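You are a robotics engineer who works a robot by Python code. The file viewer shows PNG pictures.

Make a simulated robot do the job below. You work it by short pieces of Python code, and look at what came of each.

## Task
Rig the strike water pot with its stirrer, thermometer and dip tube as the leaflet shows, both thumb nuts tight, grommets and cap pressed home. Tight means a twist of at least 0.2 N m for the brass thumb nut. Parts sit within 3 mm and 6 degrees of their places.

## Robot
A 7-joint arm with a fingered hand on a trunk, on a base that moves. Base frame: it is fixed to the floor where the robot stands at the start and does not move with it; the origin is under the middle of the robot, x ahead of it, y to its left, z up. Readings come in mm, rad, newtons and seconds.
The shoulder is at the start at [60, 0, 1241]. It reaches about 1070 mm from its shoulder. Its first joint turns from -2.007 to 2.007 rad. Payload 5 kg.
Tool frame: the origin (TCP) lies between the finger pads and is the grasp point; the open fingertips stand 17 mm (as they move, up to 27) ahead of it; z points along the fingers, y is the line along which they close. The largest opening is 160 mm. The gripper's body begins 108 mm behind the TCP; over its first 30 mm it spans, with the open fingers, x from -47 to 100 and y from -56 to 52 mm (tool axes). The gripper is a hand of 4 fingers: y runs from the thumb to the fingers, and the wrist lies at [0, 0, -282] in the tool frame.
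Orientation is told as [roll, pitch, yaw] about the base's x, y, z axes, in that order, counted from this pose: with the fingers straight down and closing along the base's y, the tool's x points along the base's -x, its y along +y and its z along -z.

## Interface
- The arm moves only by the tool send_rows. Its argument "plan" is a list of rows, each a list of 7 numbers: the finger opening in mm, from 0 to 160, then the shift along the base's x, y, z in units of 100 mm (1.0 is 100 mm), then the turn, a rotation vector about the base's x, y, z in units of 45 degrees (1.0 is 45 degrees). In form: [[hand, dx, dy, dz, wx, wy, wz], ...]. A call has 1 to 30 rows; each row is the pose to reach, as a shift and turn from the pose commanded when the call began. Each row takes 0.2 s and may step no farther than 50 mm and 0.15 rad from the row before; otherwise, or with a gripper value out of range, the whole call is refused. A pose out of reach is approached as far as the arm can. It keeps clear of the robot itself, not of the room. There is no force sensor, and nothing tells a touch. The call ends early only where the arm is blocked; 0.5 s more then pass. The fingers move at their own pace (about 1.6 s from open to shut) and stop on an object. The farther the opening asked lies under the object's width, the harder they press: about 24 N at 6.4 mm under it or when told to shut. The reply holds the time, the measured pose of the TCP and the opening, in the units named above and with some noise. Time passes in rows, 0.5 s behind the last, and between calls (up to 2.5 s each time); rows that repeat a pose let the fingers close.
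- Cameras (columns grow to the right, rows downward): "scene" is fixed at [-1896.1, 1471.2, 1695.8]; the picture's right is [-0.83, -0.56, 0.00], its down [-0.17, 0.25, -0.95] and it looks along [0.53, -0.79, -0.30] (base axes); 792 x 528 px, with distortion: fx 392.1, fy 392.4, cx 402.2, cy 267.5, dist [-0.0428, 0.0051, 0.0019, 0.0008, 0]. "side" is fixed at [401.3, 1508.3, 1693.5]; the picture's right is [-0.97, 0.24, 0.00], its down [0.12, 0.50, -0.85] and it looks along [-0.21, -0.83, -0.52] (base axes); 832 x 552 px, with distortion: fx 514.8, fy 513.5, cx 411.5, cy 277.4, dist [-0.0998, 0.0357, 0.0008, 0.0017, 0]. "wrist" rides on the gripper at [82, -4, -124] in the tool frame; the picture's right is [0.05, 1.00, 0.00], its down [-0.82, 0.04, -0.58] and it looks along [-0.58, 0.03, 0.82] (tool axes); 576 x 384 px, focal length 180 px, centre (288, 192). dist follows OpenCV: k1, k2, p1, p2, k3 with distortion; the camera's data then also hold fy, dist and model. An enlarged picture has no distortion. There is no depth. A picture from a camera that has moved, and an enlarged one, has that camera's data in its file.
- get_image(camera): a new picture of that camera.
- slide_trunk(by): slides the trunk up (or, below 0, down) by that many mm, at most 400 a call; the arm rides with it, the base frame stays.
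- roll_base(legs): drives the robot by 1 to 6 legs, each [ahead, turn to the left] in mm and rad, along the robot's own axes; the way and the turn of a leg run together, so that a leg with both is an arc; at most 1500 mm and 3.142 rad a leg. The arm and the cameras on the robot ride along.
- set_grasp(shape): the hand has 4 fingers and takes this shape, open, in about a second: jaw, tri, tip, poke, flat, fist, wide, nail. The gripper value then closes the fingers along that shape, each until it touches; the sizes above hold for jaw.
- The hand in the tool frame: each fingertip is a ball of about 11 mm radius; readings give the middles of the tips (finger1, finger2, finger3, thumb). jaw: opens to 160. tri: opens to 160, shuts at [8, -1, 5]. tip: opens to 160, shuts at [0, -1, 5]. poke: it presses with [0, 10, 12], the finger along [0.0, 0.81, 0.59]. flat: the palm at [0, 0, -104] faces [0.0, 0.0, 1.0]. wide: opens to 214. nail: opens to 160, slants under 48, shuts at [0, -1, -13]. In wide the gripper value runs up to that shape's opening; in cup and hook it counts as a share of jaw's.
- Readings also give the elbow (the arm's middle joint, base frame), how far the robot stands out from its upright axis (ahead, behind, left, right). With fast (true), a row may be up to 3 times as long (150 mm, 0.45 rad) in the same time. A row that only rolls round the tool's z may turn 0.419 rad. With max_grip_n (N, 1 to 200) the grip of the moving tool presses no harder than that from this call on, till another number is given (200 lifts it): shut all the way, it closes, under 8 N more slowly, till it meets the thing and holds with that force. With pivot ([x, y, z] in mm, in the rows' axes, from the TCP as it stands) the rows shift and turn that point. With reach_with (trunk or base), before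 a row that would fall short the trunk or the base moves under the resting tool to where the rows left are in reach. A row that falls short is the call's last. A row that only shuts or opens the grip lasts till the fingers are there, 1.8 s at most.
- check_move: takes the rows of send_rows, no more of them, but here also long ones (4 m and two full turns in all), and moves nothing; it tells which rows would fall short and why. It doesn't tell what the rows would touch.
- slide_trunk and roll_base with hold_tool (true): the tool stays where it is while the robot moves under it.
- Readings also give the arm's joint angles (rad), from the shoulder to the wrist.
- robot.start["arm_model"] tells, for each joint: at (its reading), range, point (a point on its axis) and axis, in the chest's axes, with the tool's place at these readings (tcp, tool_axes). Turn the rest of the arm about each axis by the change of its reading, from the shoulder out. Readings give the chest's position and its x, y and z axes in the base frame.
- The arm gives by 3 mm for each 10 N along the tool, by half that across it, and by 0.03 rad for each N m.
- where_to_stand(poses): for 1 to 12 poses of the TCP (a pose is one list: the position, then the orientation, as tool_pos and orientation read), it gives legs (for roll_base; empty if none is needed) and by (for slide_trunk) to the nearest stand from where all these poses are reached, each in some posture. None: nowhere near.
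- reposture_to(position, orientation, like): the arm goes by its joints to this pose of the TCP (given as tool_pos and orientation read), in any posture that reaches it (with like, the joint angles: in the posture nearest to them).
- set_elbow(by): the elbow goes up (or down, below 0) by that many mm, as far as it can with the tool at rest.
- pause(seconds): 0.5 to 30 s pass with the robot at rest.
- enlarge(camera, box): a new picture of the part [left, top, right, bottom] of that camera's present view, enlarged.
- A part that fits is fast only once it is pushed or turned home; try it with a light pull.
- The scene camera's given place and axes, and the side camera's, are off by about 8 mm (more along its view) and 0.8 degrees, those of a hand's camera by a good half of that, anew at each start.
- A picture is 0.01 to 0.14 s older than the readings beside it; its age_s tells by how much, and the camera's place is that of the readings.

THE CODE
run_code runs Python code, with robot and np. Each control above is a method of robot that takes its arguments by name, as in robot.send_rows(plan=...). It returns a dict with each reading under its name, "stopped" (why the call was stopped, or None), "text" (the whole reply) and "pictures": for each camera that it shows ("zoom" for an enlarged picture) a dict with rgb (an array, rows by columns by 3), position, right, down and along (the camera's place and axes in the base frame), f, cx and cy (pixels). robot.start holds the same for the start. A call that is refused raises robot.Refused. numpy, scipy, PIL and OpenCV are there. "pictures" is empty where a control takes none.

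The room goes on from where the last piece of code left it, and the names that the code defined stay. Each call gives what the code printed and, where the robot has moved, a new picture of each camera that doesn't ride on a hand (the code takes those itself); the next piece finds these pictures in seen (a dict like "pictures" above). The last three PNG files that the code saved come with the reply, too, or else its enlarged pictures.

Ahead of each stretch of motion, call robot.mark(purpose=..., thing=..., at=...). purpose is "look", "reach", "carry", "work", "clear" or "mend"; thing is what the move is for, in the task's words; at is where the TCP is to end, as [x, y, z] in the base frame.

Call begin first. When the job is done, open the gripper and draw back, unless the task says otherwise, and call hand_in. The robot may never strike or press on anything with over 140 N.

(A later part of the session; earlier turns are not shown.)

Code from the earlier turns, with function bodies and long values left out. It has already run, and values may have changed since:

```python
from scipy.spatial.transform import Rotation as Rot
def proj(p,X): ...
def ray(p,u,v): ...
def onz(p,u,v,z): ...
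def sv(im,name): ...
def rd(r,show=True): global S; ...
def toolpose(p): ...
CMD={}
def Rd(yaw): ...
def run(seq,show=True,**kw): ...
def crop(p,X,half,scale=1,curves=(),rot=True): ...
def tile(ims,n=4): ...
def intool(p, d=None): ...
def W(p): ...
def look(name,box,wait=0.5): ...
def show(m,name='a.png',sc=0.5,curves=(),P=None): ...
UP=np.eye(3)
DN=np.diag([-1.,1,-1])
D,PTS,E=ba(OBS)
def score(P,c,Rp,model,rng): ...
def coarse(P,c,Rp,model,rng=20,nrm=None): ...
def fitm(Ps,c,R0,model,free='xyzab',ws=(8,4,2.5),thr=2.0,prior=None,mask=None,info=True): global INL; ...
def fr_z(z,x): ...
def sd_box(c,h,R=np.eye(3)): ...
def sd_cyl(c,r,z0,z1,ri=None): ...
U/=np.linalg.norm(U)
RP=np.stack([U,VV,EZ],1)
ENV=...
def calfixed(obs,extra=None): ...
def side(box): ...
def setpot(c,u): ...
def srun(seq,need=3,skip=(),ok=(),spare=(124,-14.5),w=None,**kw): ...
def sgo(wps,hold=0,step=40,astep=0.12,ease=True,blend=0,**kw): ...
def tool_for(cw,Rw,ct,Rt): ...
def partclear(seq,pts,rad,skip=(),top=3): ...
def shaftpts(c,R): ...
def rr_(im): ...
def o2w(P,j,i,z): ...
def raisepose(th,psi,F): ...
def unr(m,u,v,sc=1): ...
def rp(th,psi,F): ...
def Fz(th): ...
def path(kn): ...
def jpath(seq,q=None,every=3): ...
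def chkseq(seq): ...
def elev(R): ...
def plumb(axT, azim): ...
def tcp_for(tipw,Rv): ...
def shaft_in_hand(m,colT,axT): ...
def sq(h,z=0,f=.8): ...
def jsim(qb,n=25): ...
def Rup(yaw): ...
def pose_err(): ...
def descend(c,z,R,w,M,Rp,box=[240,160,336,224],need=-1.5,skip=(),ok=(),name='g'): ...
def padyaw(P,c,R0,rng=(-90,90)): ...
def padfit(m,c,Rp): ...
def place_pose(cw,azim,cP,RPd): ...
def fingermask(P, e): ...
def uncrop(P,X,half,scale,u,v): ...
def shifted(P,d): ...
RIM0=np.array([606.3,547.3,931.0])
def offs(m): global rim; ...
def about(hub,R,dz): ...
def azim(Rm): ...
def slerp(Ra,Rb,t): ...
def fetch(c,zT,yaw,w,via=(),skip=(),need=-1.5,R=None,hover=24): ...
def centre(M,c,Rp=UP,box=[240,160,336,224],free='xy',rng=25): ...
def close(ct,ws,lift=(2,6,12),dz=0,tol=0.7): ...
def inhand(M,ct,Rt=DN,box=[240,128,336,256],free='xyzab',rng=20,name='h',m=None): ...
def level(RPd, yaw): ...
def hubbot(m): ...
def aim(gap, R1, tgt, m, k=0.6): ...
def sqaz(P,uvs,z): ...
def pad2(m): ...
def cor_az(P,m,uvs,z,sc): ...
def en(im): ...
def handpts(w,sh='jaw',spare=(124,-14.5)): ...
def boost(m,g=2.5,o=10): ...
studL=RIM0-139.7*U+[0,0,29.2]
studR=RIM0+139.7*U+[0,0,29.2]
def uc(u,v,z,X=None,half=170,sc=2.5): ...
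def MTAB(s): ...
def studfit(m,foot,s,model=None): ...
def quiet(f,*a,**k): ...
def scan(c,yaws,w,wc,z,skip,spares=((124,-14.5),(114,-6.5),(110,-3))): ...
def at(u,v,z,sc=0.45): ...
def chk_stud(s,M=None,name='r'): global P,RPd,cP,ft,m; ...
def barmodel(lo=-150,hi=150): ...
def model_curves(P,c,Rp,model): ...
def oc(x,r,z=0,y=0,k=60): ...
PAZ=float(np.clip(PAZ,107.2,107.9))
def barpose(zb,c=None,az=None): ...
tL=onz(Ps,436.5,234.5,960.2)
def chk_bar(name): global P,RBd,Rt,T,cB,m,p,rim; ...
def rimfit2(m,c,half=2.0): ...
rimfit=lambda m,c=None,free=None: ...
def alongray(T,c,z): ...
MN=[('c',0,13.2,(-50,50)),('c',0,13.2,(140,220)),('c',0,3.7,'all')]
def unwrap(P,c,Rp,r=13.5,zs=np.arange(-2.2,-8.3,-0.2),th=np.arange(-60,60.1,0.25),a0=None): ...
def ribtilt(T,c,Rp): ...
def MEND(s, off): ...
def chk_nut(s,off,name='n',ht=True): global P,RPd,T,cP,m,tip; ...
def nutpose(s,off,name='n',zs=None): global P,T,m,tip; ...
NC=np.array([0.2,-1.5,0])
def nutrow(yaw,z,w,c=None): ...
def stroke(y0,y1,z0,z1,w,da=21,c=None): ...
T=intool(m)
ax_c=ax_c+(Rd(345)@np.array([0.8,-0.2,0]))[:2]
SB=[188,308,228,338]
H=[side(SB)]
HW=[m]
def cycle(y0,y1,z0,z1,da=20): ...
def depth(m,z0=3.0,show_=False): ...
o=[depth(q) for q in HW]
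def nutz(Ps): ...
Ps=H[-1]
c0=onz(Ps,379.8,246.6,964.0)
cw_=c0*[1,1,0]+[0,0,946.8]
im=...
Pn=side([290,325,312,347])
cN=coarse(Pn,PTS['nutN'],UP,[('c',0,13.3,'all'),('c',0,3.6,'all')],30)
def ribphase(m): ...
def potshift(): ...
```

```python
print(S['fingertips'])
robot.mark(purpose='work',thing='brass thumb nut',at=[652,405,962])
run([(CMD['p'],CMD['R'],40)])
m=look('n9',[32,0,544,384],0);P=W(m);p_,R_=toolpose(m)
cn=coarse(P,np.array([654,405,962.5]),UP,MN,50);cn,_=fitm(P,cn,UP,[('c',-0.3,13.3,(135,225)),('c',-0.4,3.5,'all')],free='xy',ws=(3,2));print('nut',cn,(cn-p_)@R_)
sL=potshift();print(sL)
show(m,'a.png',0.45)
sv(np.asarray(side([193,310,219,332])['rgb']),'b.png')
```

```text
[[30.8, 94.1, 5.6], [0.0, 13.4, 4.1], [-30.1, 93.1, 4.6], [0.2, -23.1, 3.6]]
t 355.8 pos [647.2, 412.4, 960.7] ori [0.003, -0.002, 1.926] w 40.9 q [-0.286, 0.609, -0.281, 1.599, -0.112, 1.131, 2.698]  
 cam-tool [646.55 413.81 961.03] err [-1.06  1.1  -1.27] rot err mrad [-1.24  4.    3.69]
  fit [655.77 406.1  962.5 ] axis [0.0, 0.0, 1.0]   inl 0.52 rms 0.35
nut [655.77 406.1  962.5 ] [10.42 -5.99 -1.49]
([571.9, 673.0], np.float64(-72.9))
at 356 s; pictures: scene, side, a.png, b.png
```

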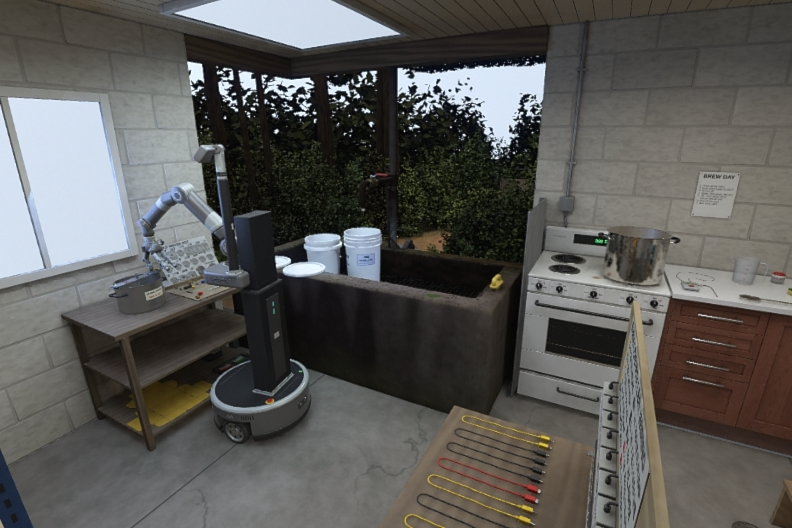

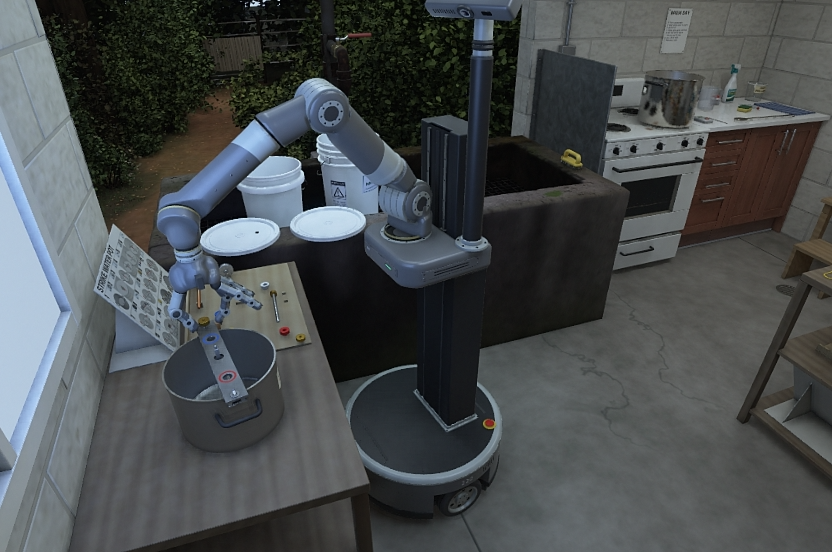

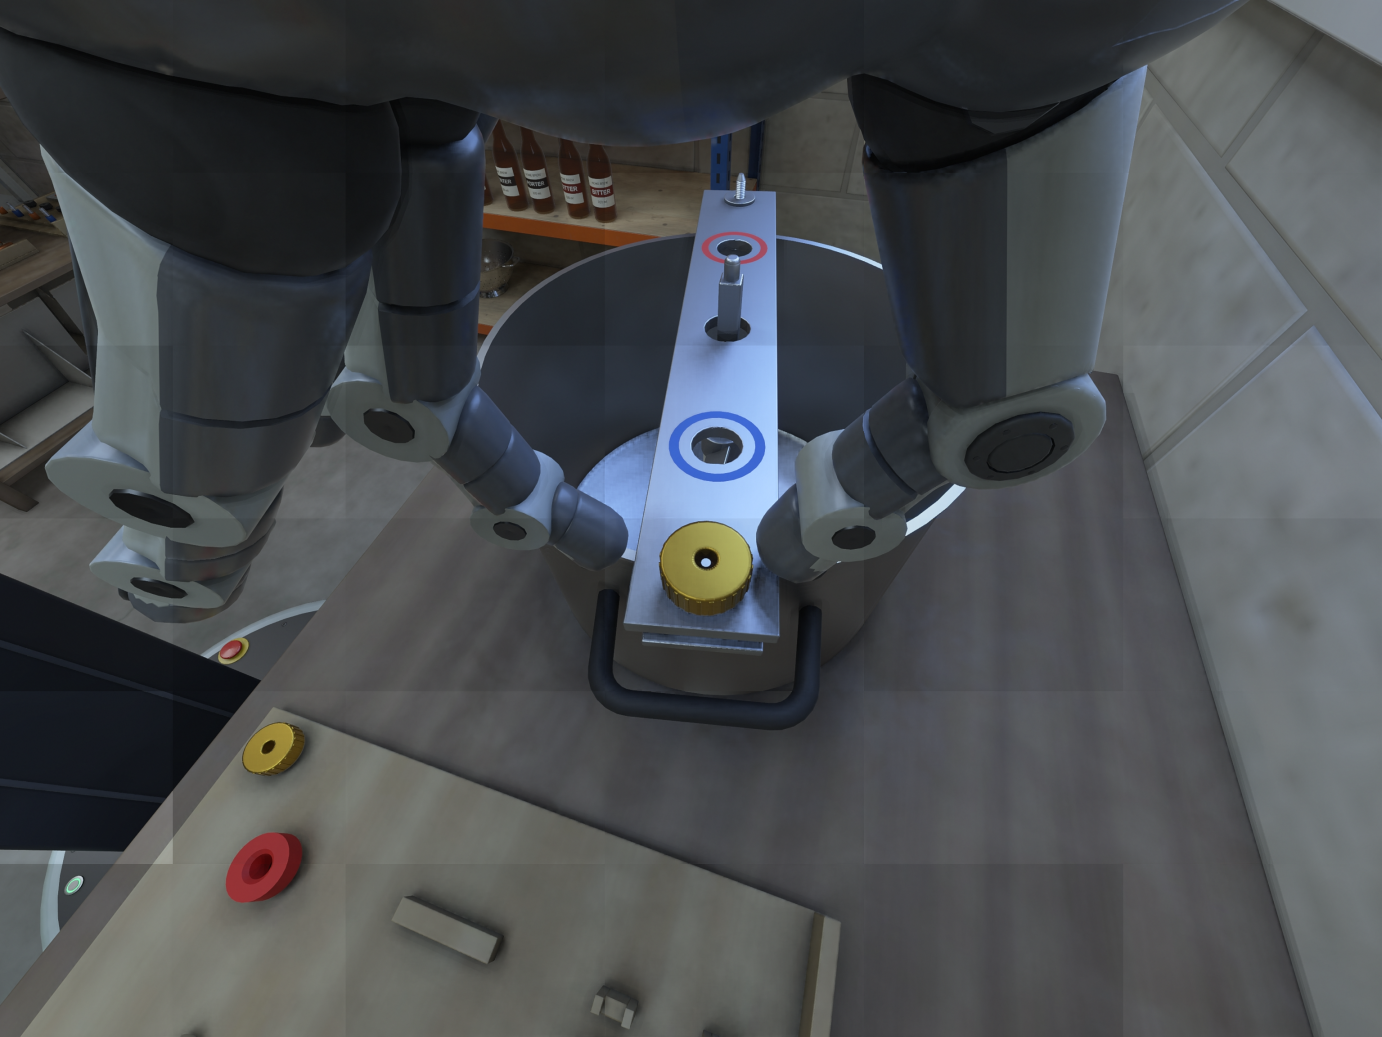

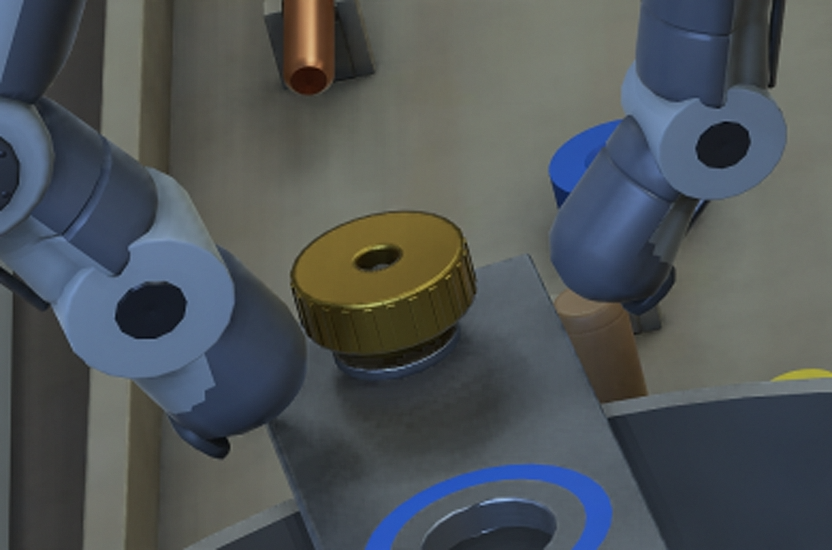

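```python
Ps=side([193,310,219,332])
cs=onz(Ps,378,258,962.5);print('nut by side',cs,'by wrist',cn)
ds=cs-cn
for nm,uv in(('th nail',(222,457)),('th ball bottom',(255,434)),('f nail',(643,312)),('f ball bottom',(610,303))):
    dv=ray(Ps,*uv);o=Ps['position']-ds;t=((p_-o)@R_[:,0])/(dv@R_[:,0]);X=o+t*dv;print(nm,(X-p_)@R_,X[2])
print(S['fingertips'])
c0,_=fitm(Ps,cs,UP,[('c',-0.3,13.3,(120,240)),('c',-0.4,3.5,'all')],free='xy',ws=(3,2))
ims=[]
for dz in(13.7,15.0):
    ims.append(crop(Ps,c0-[0,0,7],140,2.8,curves=model_curves(Ps,c0,UP,[('c',-0.3,13.3,'all'),('c',-9.5,13.6,(-90,90)),('c',-dz,9.9,(-100,100))]),rot=False))
sv(tile(ims,2),'a.png')
sv(np.clip((crop(Ps,c0-[0,0,12],100,5,rot=False).astype(float)-10)*2.5,0,255).astype(np.uint8),'b.png')
```

```text
nut by side [656.13 405.29 962.5 ] by wrist [655.77 406.1  962.5 ]
th nail [ -0.   -38.33  18.97] 941.9039881615605
th ball bottom [ -0.   -32.57  16.78] 944.1163948026717
f nail [-0.   30.44 18.88] 942.2858578728197
f ball bottom [-0.   25.72 14.98] 946.159488961121
[[29.7, 123.8, -13.8], [0.1, 29.7, 6.3], [-29.6, 123.4, -13.8], [-0.3, -32.7, 3.6]]
  fit [656.06 405.2  962.5 ] axis [0.0, 0.0, 1.0]   inl 0.19 rms 0.46
at 356 s; pictures: a.png, b.png
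```

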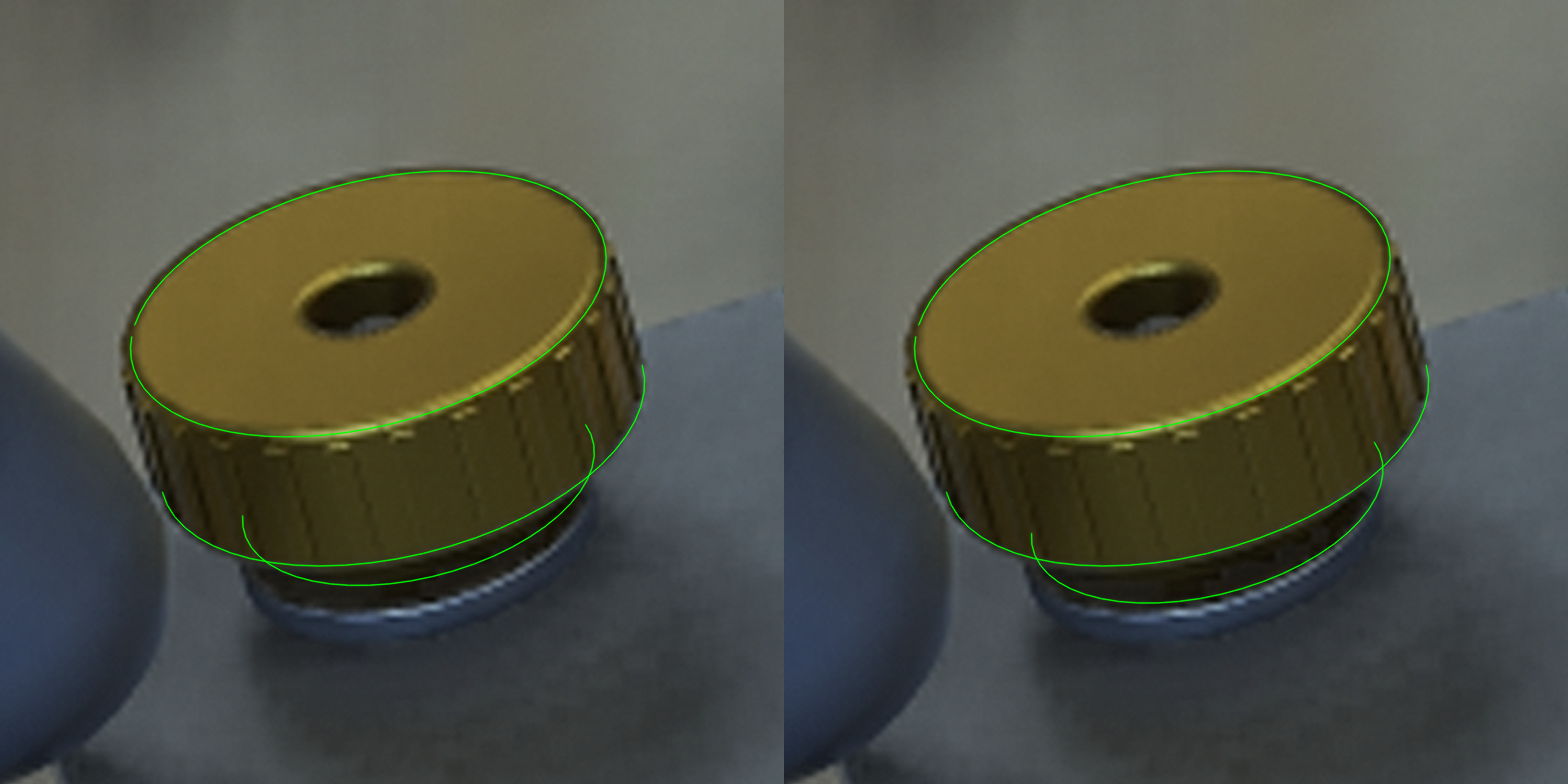

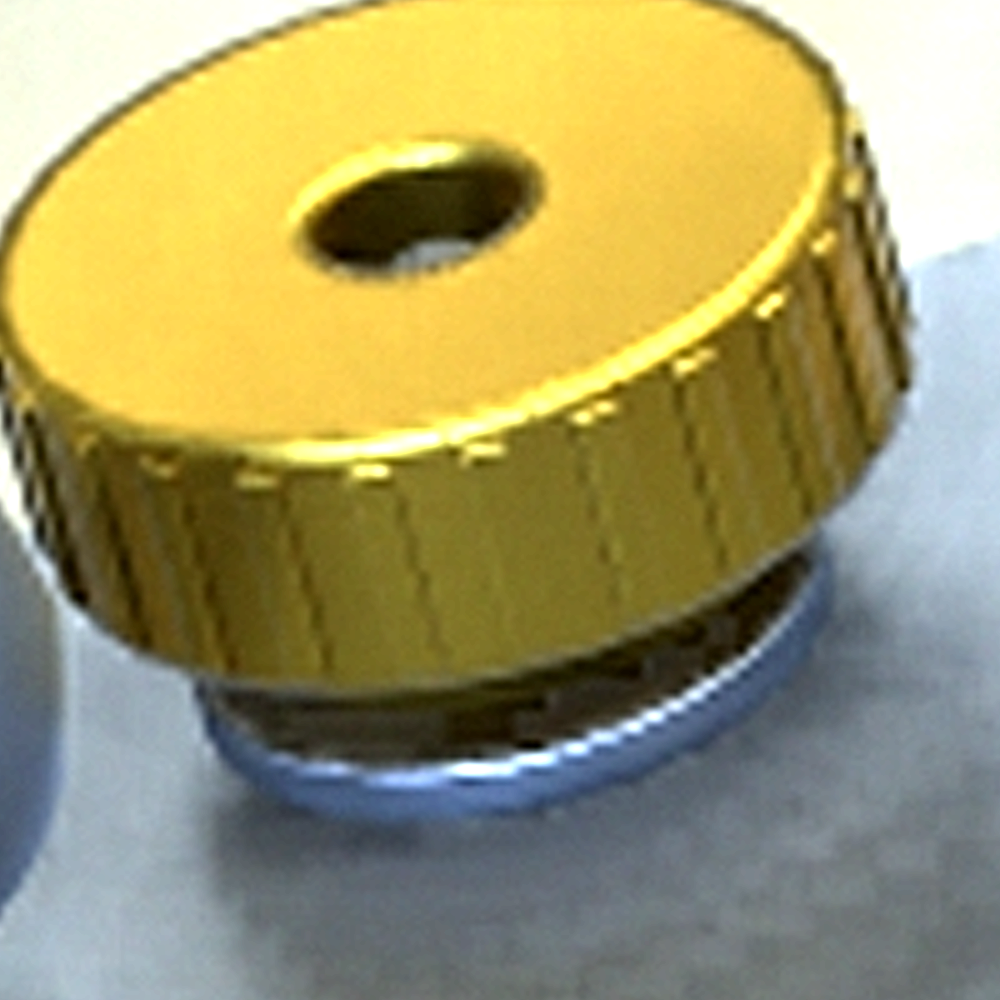

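```python
robot.mark(purpose='mend',thing='brass thumb nut',at=[655,406,964])
ax_c=ax_c+[5.5,-7.6];print(ax_c)
def movepot(c,az=None):
    global RIM0,studL,studR
    az=PAZ if az is None else az;u=-np.array([np.cos(np.radians(az)),np.sin(np.radians(az)),0])
    setpot(np.r_[c[:2],0],u);RIM0=np.r_[c[:2],931.0];studL=RIM0-139.7*U+[0,0,29.2];studR=RIM0+139.7*U+[0,0,29.2]
    ENV['bar']=sd_box(RIM0+[0,0,11],[154,23.5,3],RP);ENV['shaft']=sd_cyl(RIM0,7.2,770,979);ENV.pop('rubSL',None);ENV.pop('rubSR',None)
movepot(RIM0+[5.3,-7.5,0]);print(U,RP,studL,studR)
run([(CMD['p']+[2,-3,3],CMD['R'],40),nutrow(110,965.5,40)]+stroke(110,350,965.5,964.5,38,da=23.5)+[nutrow(350,963.6,38)])
def nutintool(z=None):
    global m,T
    m=look('n',[224,128,352,256],0);T=intool(m);p_,R_=toolpose(m);Rv=fr_z(R_.T@UP[:,2],[1,0,0])
    c=coarse(T,np.array([0,-1.5,(p_[2]-ZN) if z is None else z]),Rv,MN,45);c,_=fitm(T,c,Rv,[('c',-0.3,13.3,(135,225)),('c',-0.4,3.5,'all')],free='xy',ws=(3,2),info=False);print('  nut in tool',c,'inl %.2f'%INL);return c
ZN=962.4
ct=nutintool();sv(crop(T,ct,170,2.5,curves=model_curves(T,ct,DN,MN)),'a.png')
```

```text
[654.59 405.43]
pot [611.6 539.8   0. ] azimuth -72.58901090074777
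[ 0.3  -0.95  0.  ] [[ 0.3   0.95  0.  ]
 [-0.95  0.3   0.  ]
 [ 0.   -0.    1.  ]] [569.8 673.1 960.2] [653.4 406.5 960.2]
t 359.8 pos [655.5, 406.9, 964.2] ori [0.001, 0.002, -0.171] w 37.1 q [0.358, 0.682, 0.604, 1.576, -0.761, 1.197, -1.08]  
 cam-tool [655.33 407.86 962.73] err [ 0.29  0.99 -0.87] rot err mrad [3.55 1.67 1.81]
  nut in tool [ 0.08 -1.85  0.33] inl 0.39
at 360 s; pictures: scene, side, a.png
```

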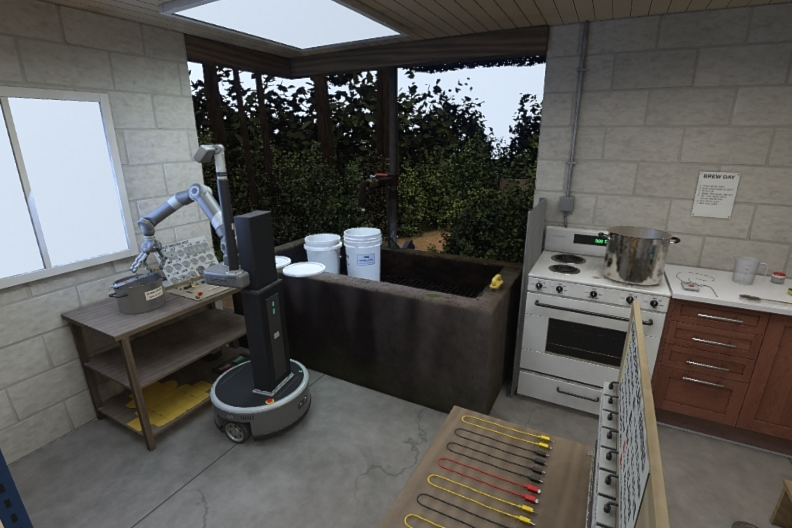

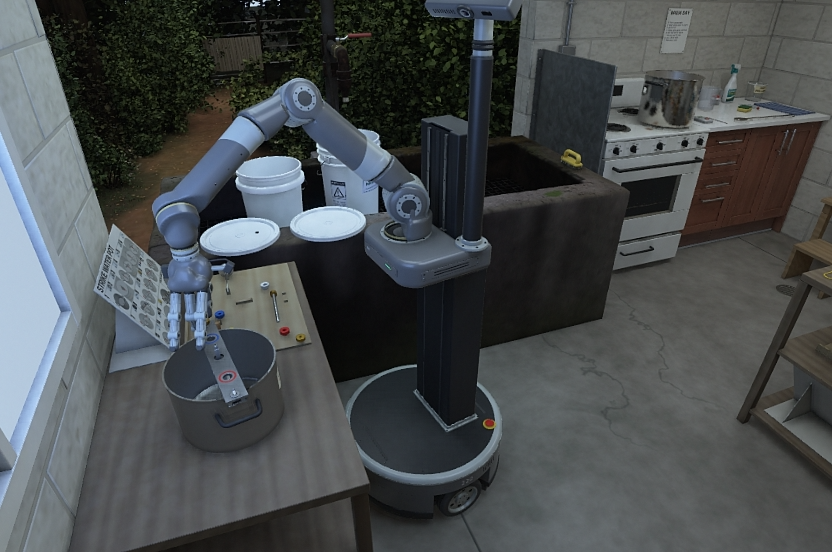

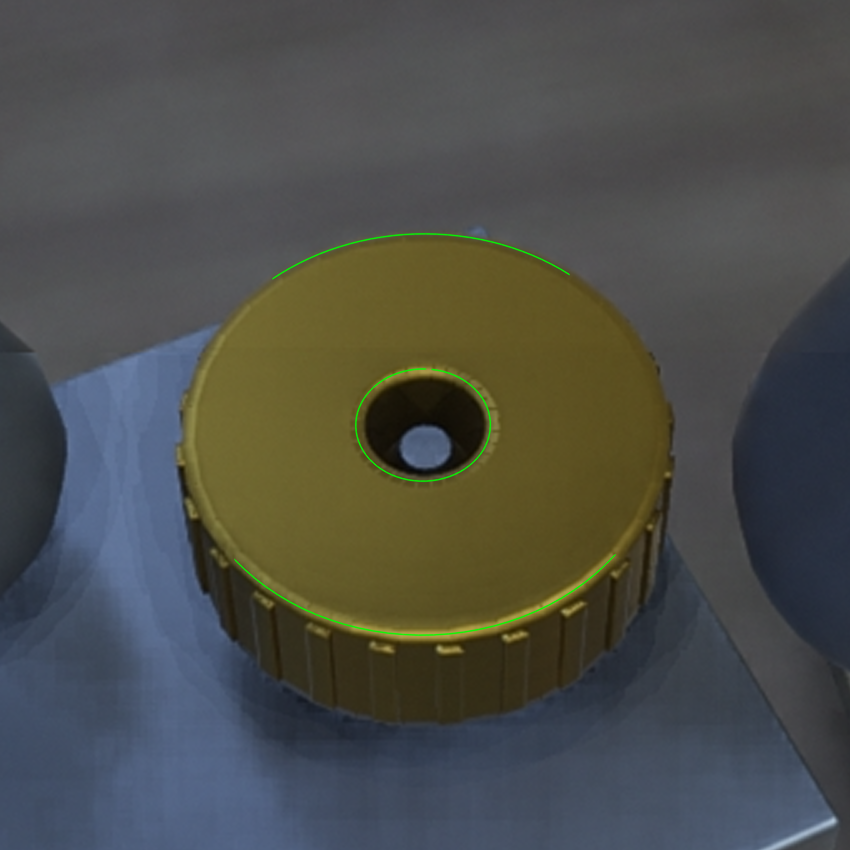

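```python
robot.mark(purpose='work',thing='brass thumb nut',at=[655,406,964])
def state():
    global m
    m=look('n',[224,128,352,256],0);T=intool(m);p_,R_=toolpose(m);Rv=fr_z(R_.T@UP[:,2],[1,0,0])
    c=coarse(T,np.array([0.3,-1.7,0.5]),Rv,MN,45);c,_=fitm(T,c,Rv,[('c',-0.3,13.3,(135,225)),('c',-0.4,3.5,'all')],free='xy',ws=(3,2),info=False)
    th=np.arange(-45,45,0.25);im=unwrap(T,c,Rv,zs=np.arange(-1.0,-2.2,-0.1),th=th,a0=0).max(0)
    im=im-np.convolve(np.pad(im,30,'edge'),np.ones(61)/61,'valid');f=(im*np.hanning(len(im))*np.exp(-1j*np.radians(th)*24)).sum()
    ph=float(-np.degrees(np.angle(f))/24);ye=Rot.from_matrix(R_@CMD['R'].T).as_rotvec()[2]*1000
    print('  yaw %.0f rib %.1f nut'%(CMD['yaw'],ph),c[:2].round(1),'yaw err %.1f'%ye,'pos err',(p_-CMD['p']).round(1),S['fingertips'][1],S['fingertips'][3]);IM.append(crop(T,[0,-1.7,0],140,1.4));return ph,c
def turn(segs,z,da=18,tol=2.5):
    ph0,c0=state()
    for y1 in segs:
        run(stroke(CMD['yaw'],y1,z,z,16,da=da),show=False);CMD['yaw']=y1
        ph,c=state();sl=(ph-ph0+7.5)%15-7.5
        if abs(sl)>tol or np.linalg.norm(c-c0)>2: print('  slip %.1f'%sl);return False
        ph0=ph
    return True
IM=[];CMD['yaw']=350
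run([nutrow(350,963.6,16)],show=False)
turn([327.5,222.5,110],963.6)
print(potshift());sv(tile(IM,4),'a.png');sv(np.asarray(side([193,310,219,332])['rgb']),'b.png')
```

```text
yaw 350 rib 6.3 nut [-0.9 -1.8] yaw err 1.9 pos err [ 1.1  0.  -2. ] [-0.2, 17.3, 5.3] [0.9, -24.7, 3.6]
  yaw 328 rib 5.5 nut [-1.3 -1.7] yaw err -2.5 pos err [ 0.1  0.4 -1.7] [-0.2, 18.9, 4.8] [-0.4, -23.7, 2.8]
  yaw 222 rib 6.4 nut [ 0.1 -1.5] yaw err 1.7 pos err [ 0.4  0.6 -2.4] [-0.2, 18.9, 4.8] [-0.4, -23.7, 2.8]
  yaw 110 rib 4.9 nut [-0.  -1.8] yaw err -6.0 pos err [ 2.  -0.2 -2.7] [-0.2, 18.9, 4.8] [-0.4, -23.7, 2.8]
([572.1, 672.9], np.float64(-73.0))
at 366 s; pictures: scene, side, a.png, b.png
```

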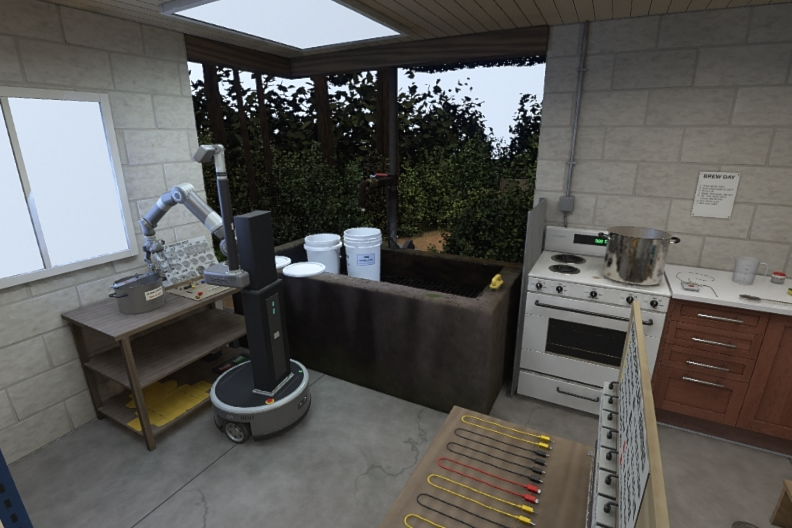

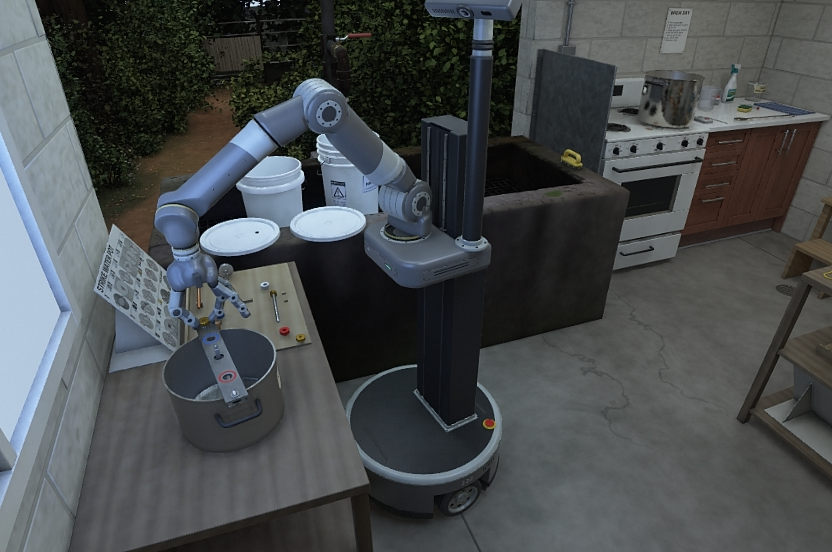

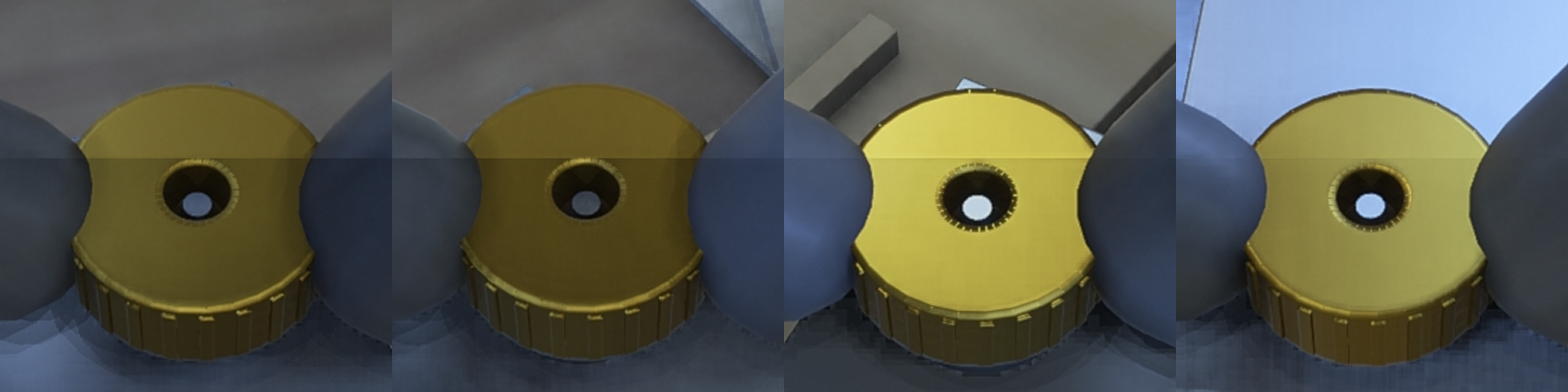

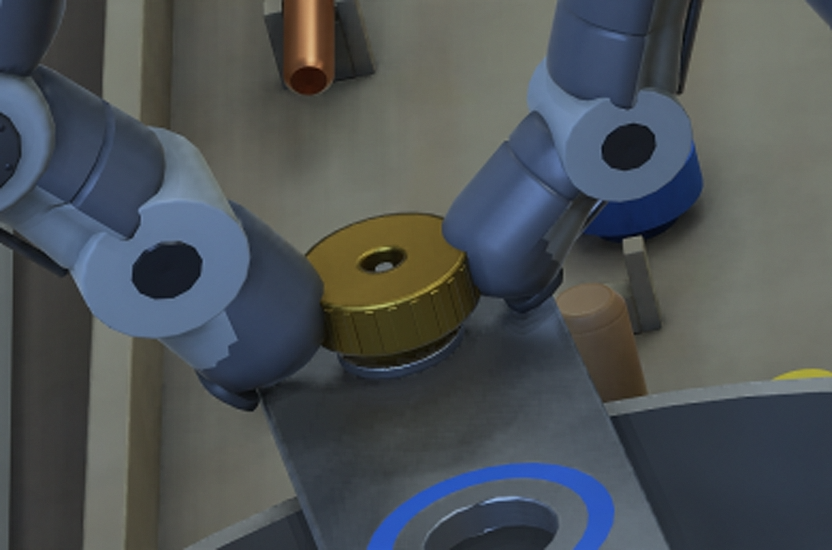

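```python
def back(y0,z,w=38):
    ynow=CMD['yaw'];zn=CMD['p'][2]
    run([nutrow(ynow,zn+0.5,w)]+stroke(ynow,y0,zn+1,z+1,w,da=23.5)+[nutrow(y0,z,w)],show=False);CMD['yaw']=y0
    ct=nutintool()
    d=(Rd(y0)@np.array([ct[0]-NC[0],ct[1]-NC[1],0]))[:2]
    global ax_c
    if np.linalg.norm(d)>1.3: ax_c=ax_c+0.7*d;print('  recentred',d)
    run([nutrow(y0,z,16)],show=False)
IM=[];ZN=961.8
back(350,963.8)
ok=turn([267.5,185,110],964.4)
print(ok,potshift());sv(tile(IM,4),'a.png');sv(np.asarray(side([193,310,219,332])['rgb']),'b.png')
```

```text
nut in tool [ 0.46 -2.38 -0.12] inl 0.37
  yaw 350 rib -7.0 nut [-0.3 -2.2] yaw err -1.4 pos err [-1.4 -0.1 -2.8] [0.1, 18.3, 4.6] [0.7, -23.2, 2.9]
  yaw 268 rib -5.2 nut [ 0.7 -1.5] yaw err -8.1 pos err [-1.4  0.9 -2.4] [0.3, 18.7, 4.9] [-0.1, -23.3, 2.2]
  yaw 185 rib -6.3 nut [ 0.5 -1.9] yaw err -6.4 pos err [ 1.8  1.3 -2.4] [0.3, 18.7, 4.9] [-0.1, -23.3, 2.2]
  yaw 110 rib -5.5 nut [ 0.4 -1.8] yaw err -7.3 pos err [ 0.8 -1.  -2.8] [0.3, 18.7, 4.9] [-0.1, -23.3, 2.2]
True ([572.1, 672.9], np.float64(-73.0))
at 377 s; pictures: scene, side, a.png, b.png
```

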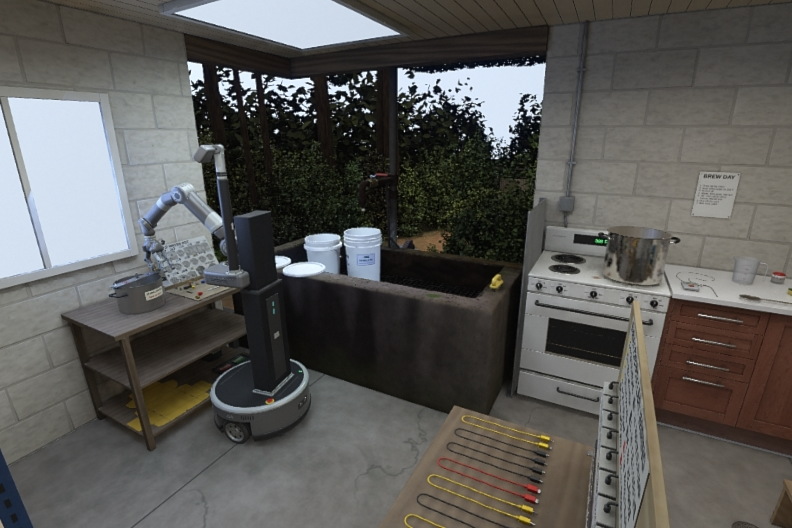

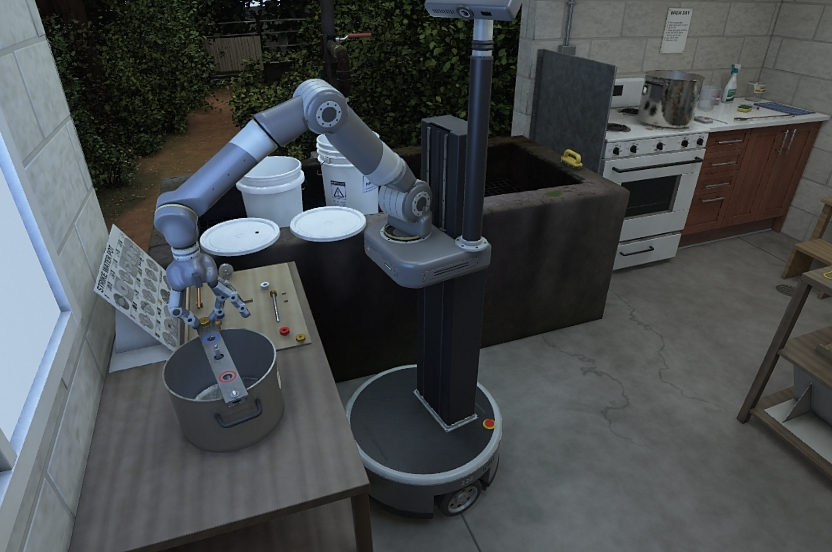

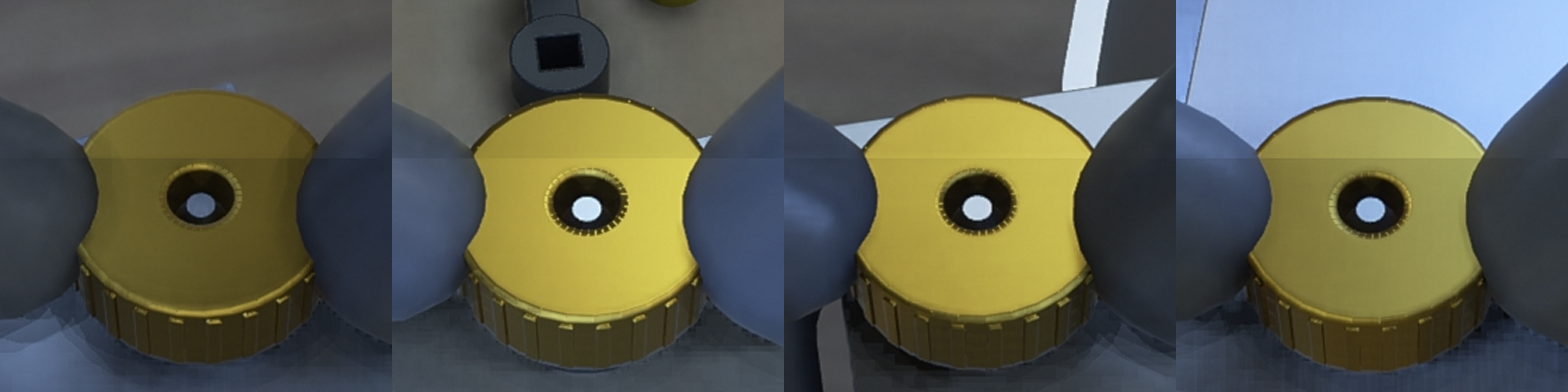

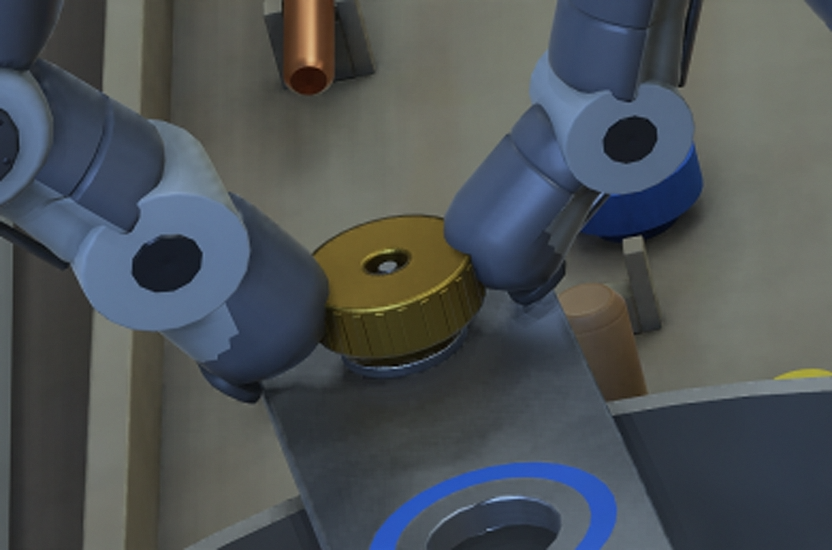

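```python
IM=[];ZN=961.2
back(350,963.6)
ok=turn([297.5,245,192.5,147.5,110],964.0,da=14)
print(ok,potshift());sv(tile(IM,3),'a.png');sv(np.asarray(side([193,310,219,332])['rgb']),'b.png')
```

```text
nut in tool [ 0.22 -2.18  2.33] inl 0.33
  yaw 350 rib -3.4 nut [ 1.6 -1.7] yaw err -3.6 pos err [ 0.3 -1.  -1.6] [0.4, 19.3, 4.8] [0.9, -24.6, 3.8]
  yaw 298 rib -0.0 nut [ 2.3 -1.9] yaw err -6.0 pos err [-0.4  0.3 -2.5] [0.4, 19.3, 4.8] [0.9, -24.6, 3.8]
  slip 3.4
False ([572.1, 672.9], np.float64(-73.0))
at 384 s; pictures: scene, side, a.png, b.png
```

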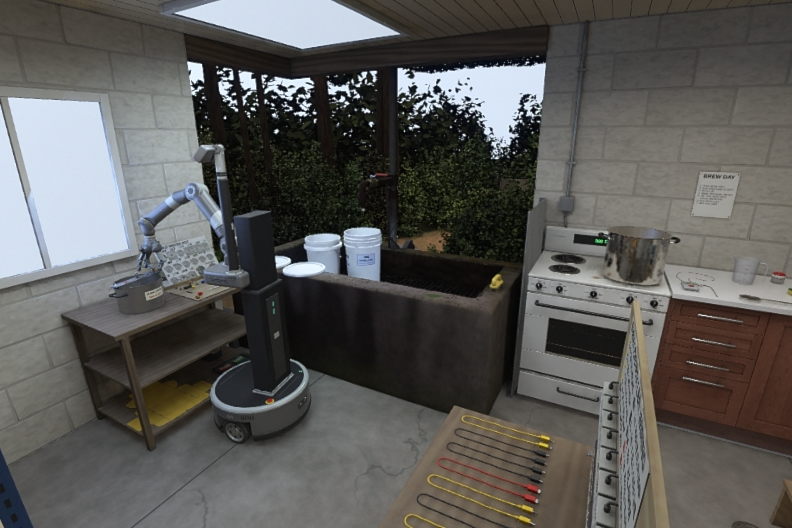

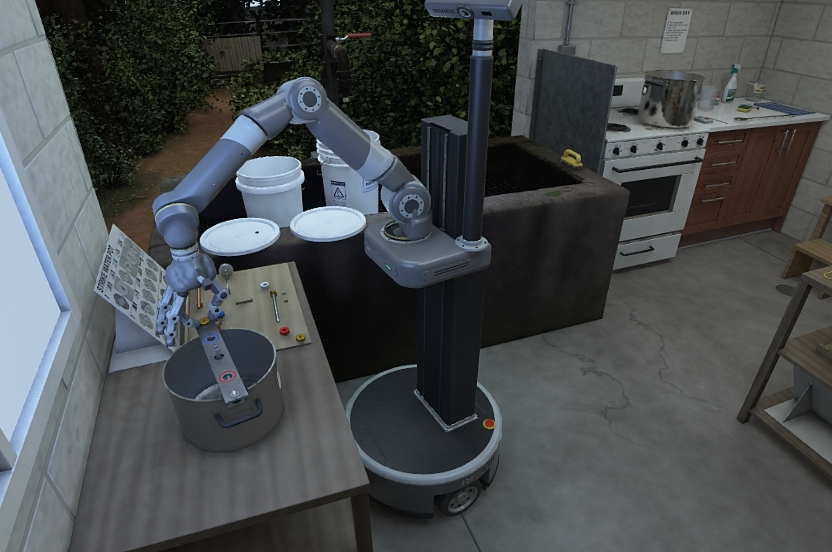

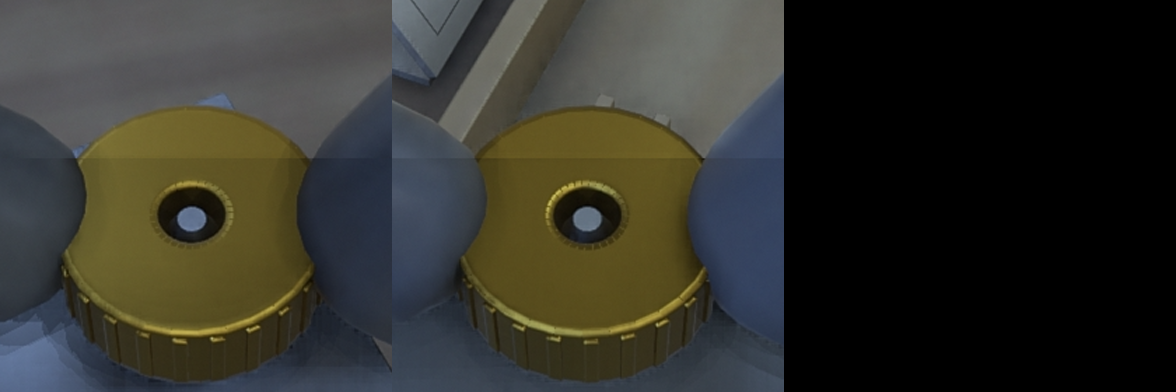

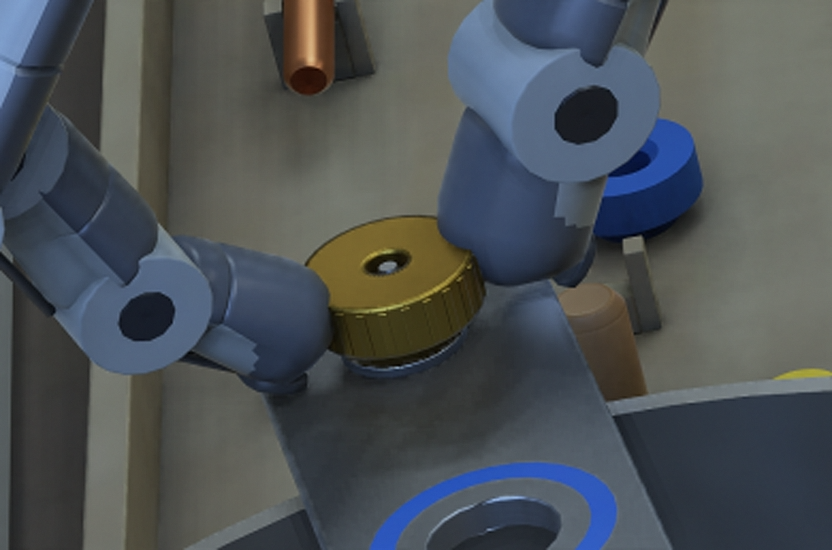

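```python
def turn(segs,z,da=14,tol=4.5):
    ph0,c0=state()
    for y1 in segs:
        run(stroke(CMD['yaw'],y1,z,z,16,da=da),show=False);CMD['yaw']=y1
        ph,c=state();sl=(ph-ph0+7.5)%15-7.5;ye=Rot.from_matrix(toolpose(m)[1]@CMD['R'].T).as_rotvec()[2]*1000
        if abs(sl)>tol or np.linalg.norm(c-c0)>2.5 or ye>4: print('  slip %.1f'%sl);return False
        ph0=ph
    return True
IM=[]
ok=turn([245,192.5,147.5,110],964.0)
print(ok,potshift());sv(tile(IM,3),'a.png');sv(np.asarray(side([193,310,219,332])['rgb']),'b.png')
```

```text
yaw 298 rib 0.1 nut [ 2.3 -1.9] yaw err -6.0 pos err [-0.4  0.3 -2.5] [0.4, 19.3, 4.8] [0.9, -24.6, 3.8]
  yaw 245 rib -4.1 nut [ 1.9 -1.5] yaw err -4.3 pos err [-1.4  0.6 -1.6] [0.4, 19.3, 4.8] [-0.2, -23.0, 3.7]
  yaw 192 rib 5.1 nut [ 2.1 -1.7] yaw err 8.9 pos err [-0.1  1.6 -1.7] [0.4, 19.3, 4.8] [0.1, -22.7, 3.6]
  slip -5.8
False ([573.1, 673.2], np.float64(-73.1))
at 387 s; pictures: scene, side, a.png, b.png
```

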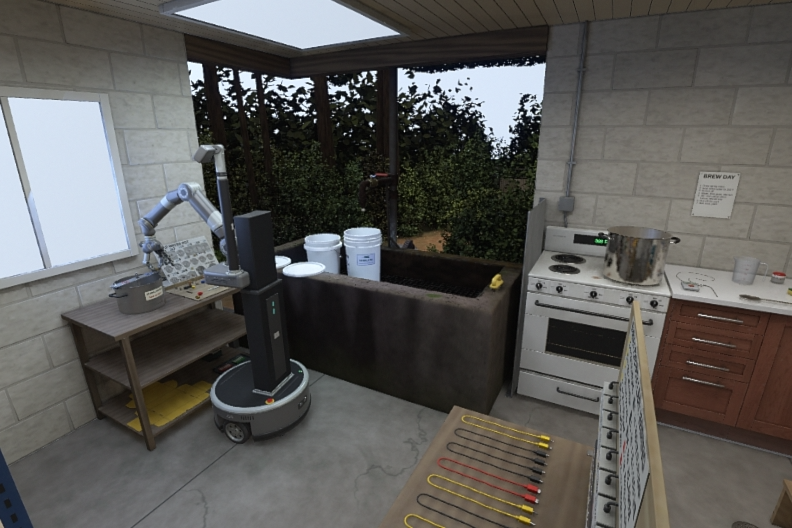

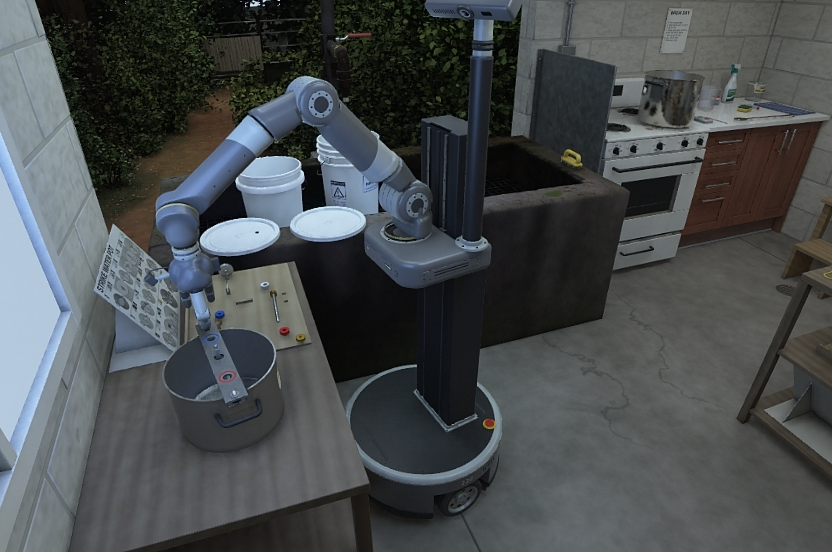

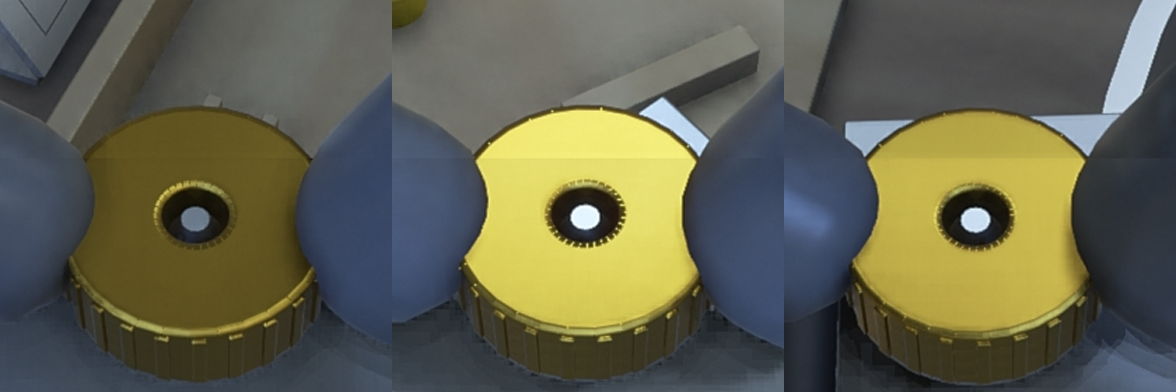

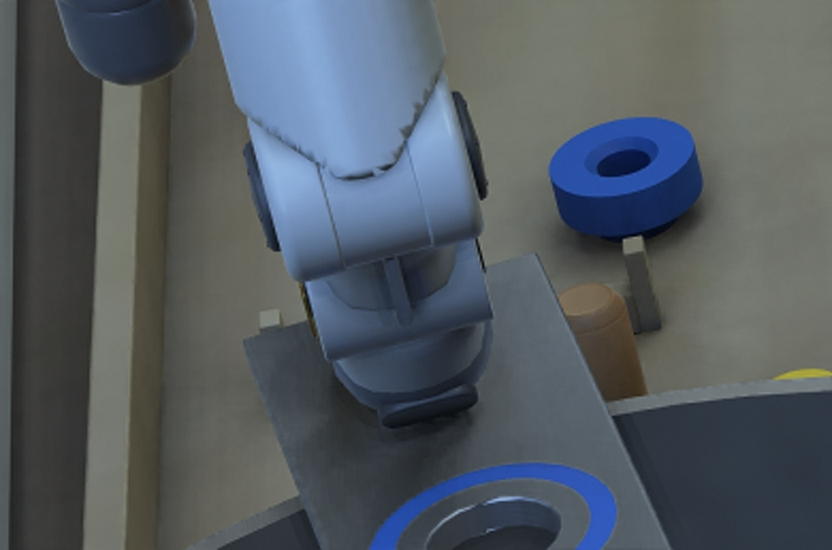

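```python
IM=[];ph0,c0=state()
for y1 in(186.5,180.5):
    run([nutrow(y1,964.0,16)],show=False);CMD['yaw']=y1;state()
print(potshift());sv(tile(IM,3),'a.png')
```

```text
yaw 192 rib 5.1 nut [ 2.1 -1.7] yaw err 8.9 pos err [-0.1  1.6 -1.7] [0.4, 19.3, 4.8] [0.1, -22.7, 3.6]
  yaw 186 rib 6.4 nut [ 2.  -1.7] yaw err 11.1 pos err [-0.9  1.4 -1.1] [0.4, 19.3, 4.8] [0.1, -22.7, 3.6]
  yaw 180 rib -6.5 nut [ 1.8 -1.6] yaw err 11.2 pos err [-0.3  1.6 -0.7] [0.4, 19.3, 4.8] [0.1, -22.7, 3.6]
([573.8, 673.4], np.float64(-73.3))
at 389 s; pictures: scene, side, a.png
```

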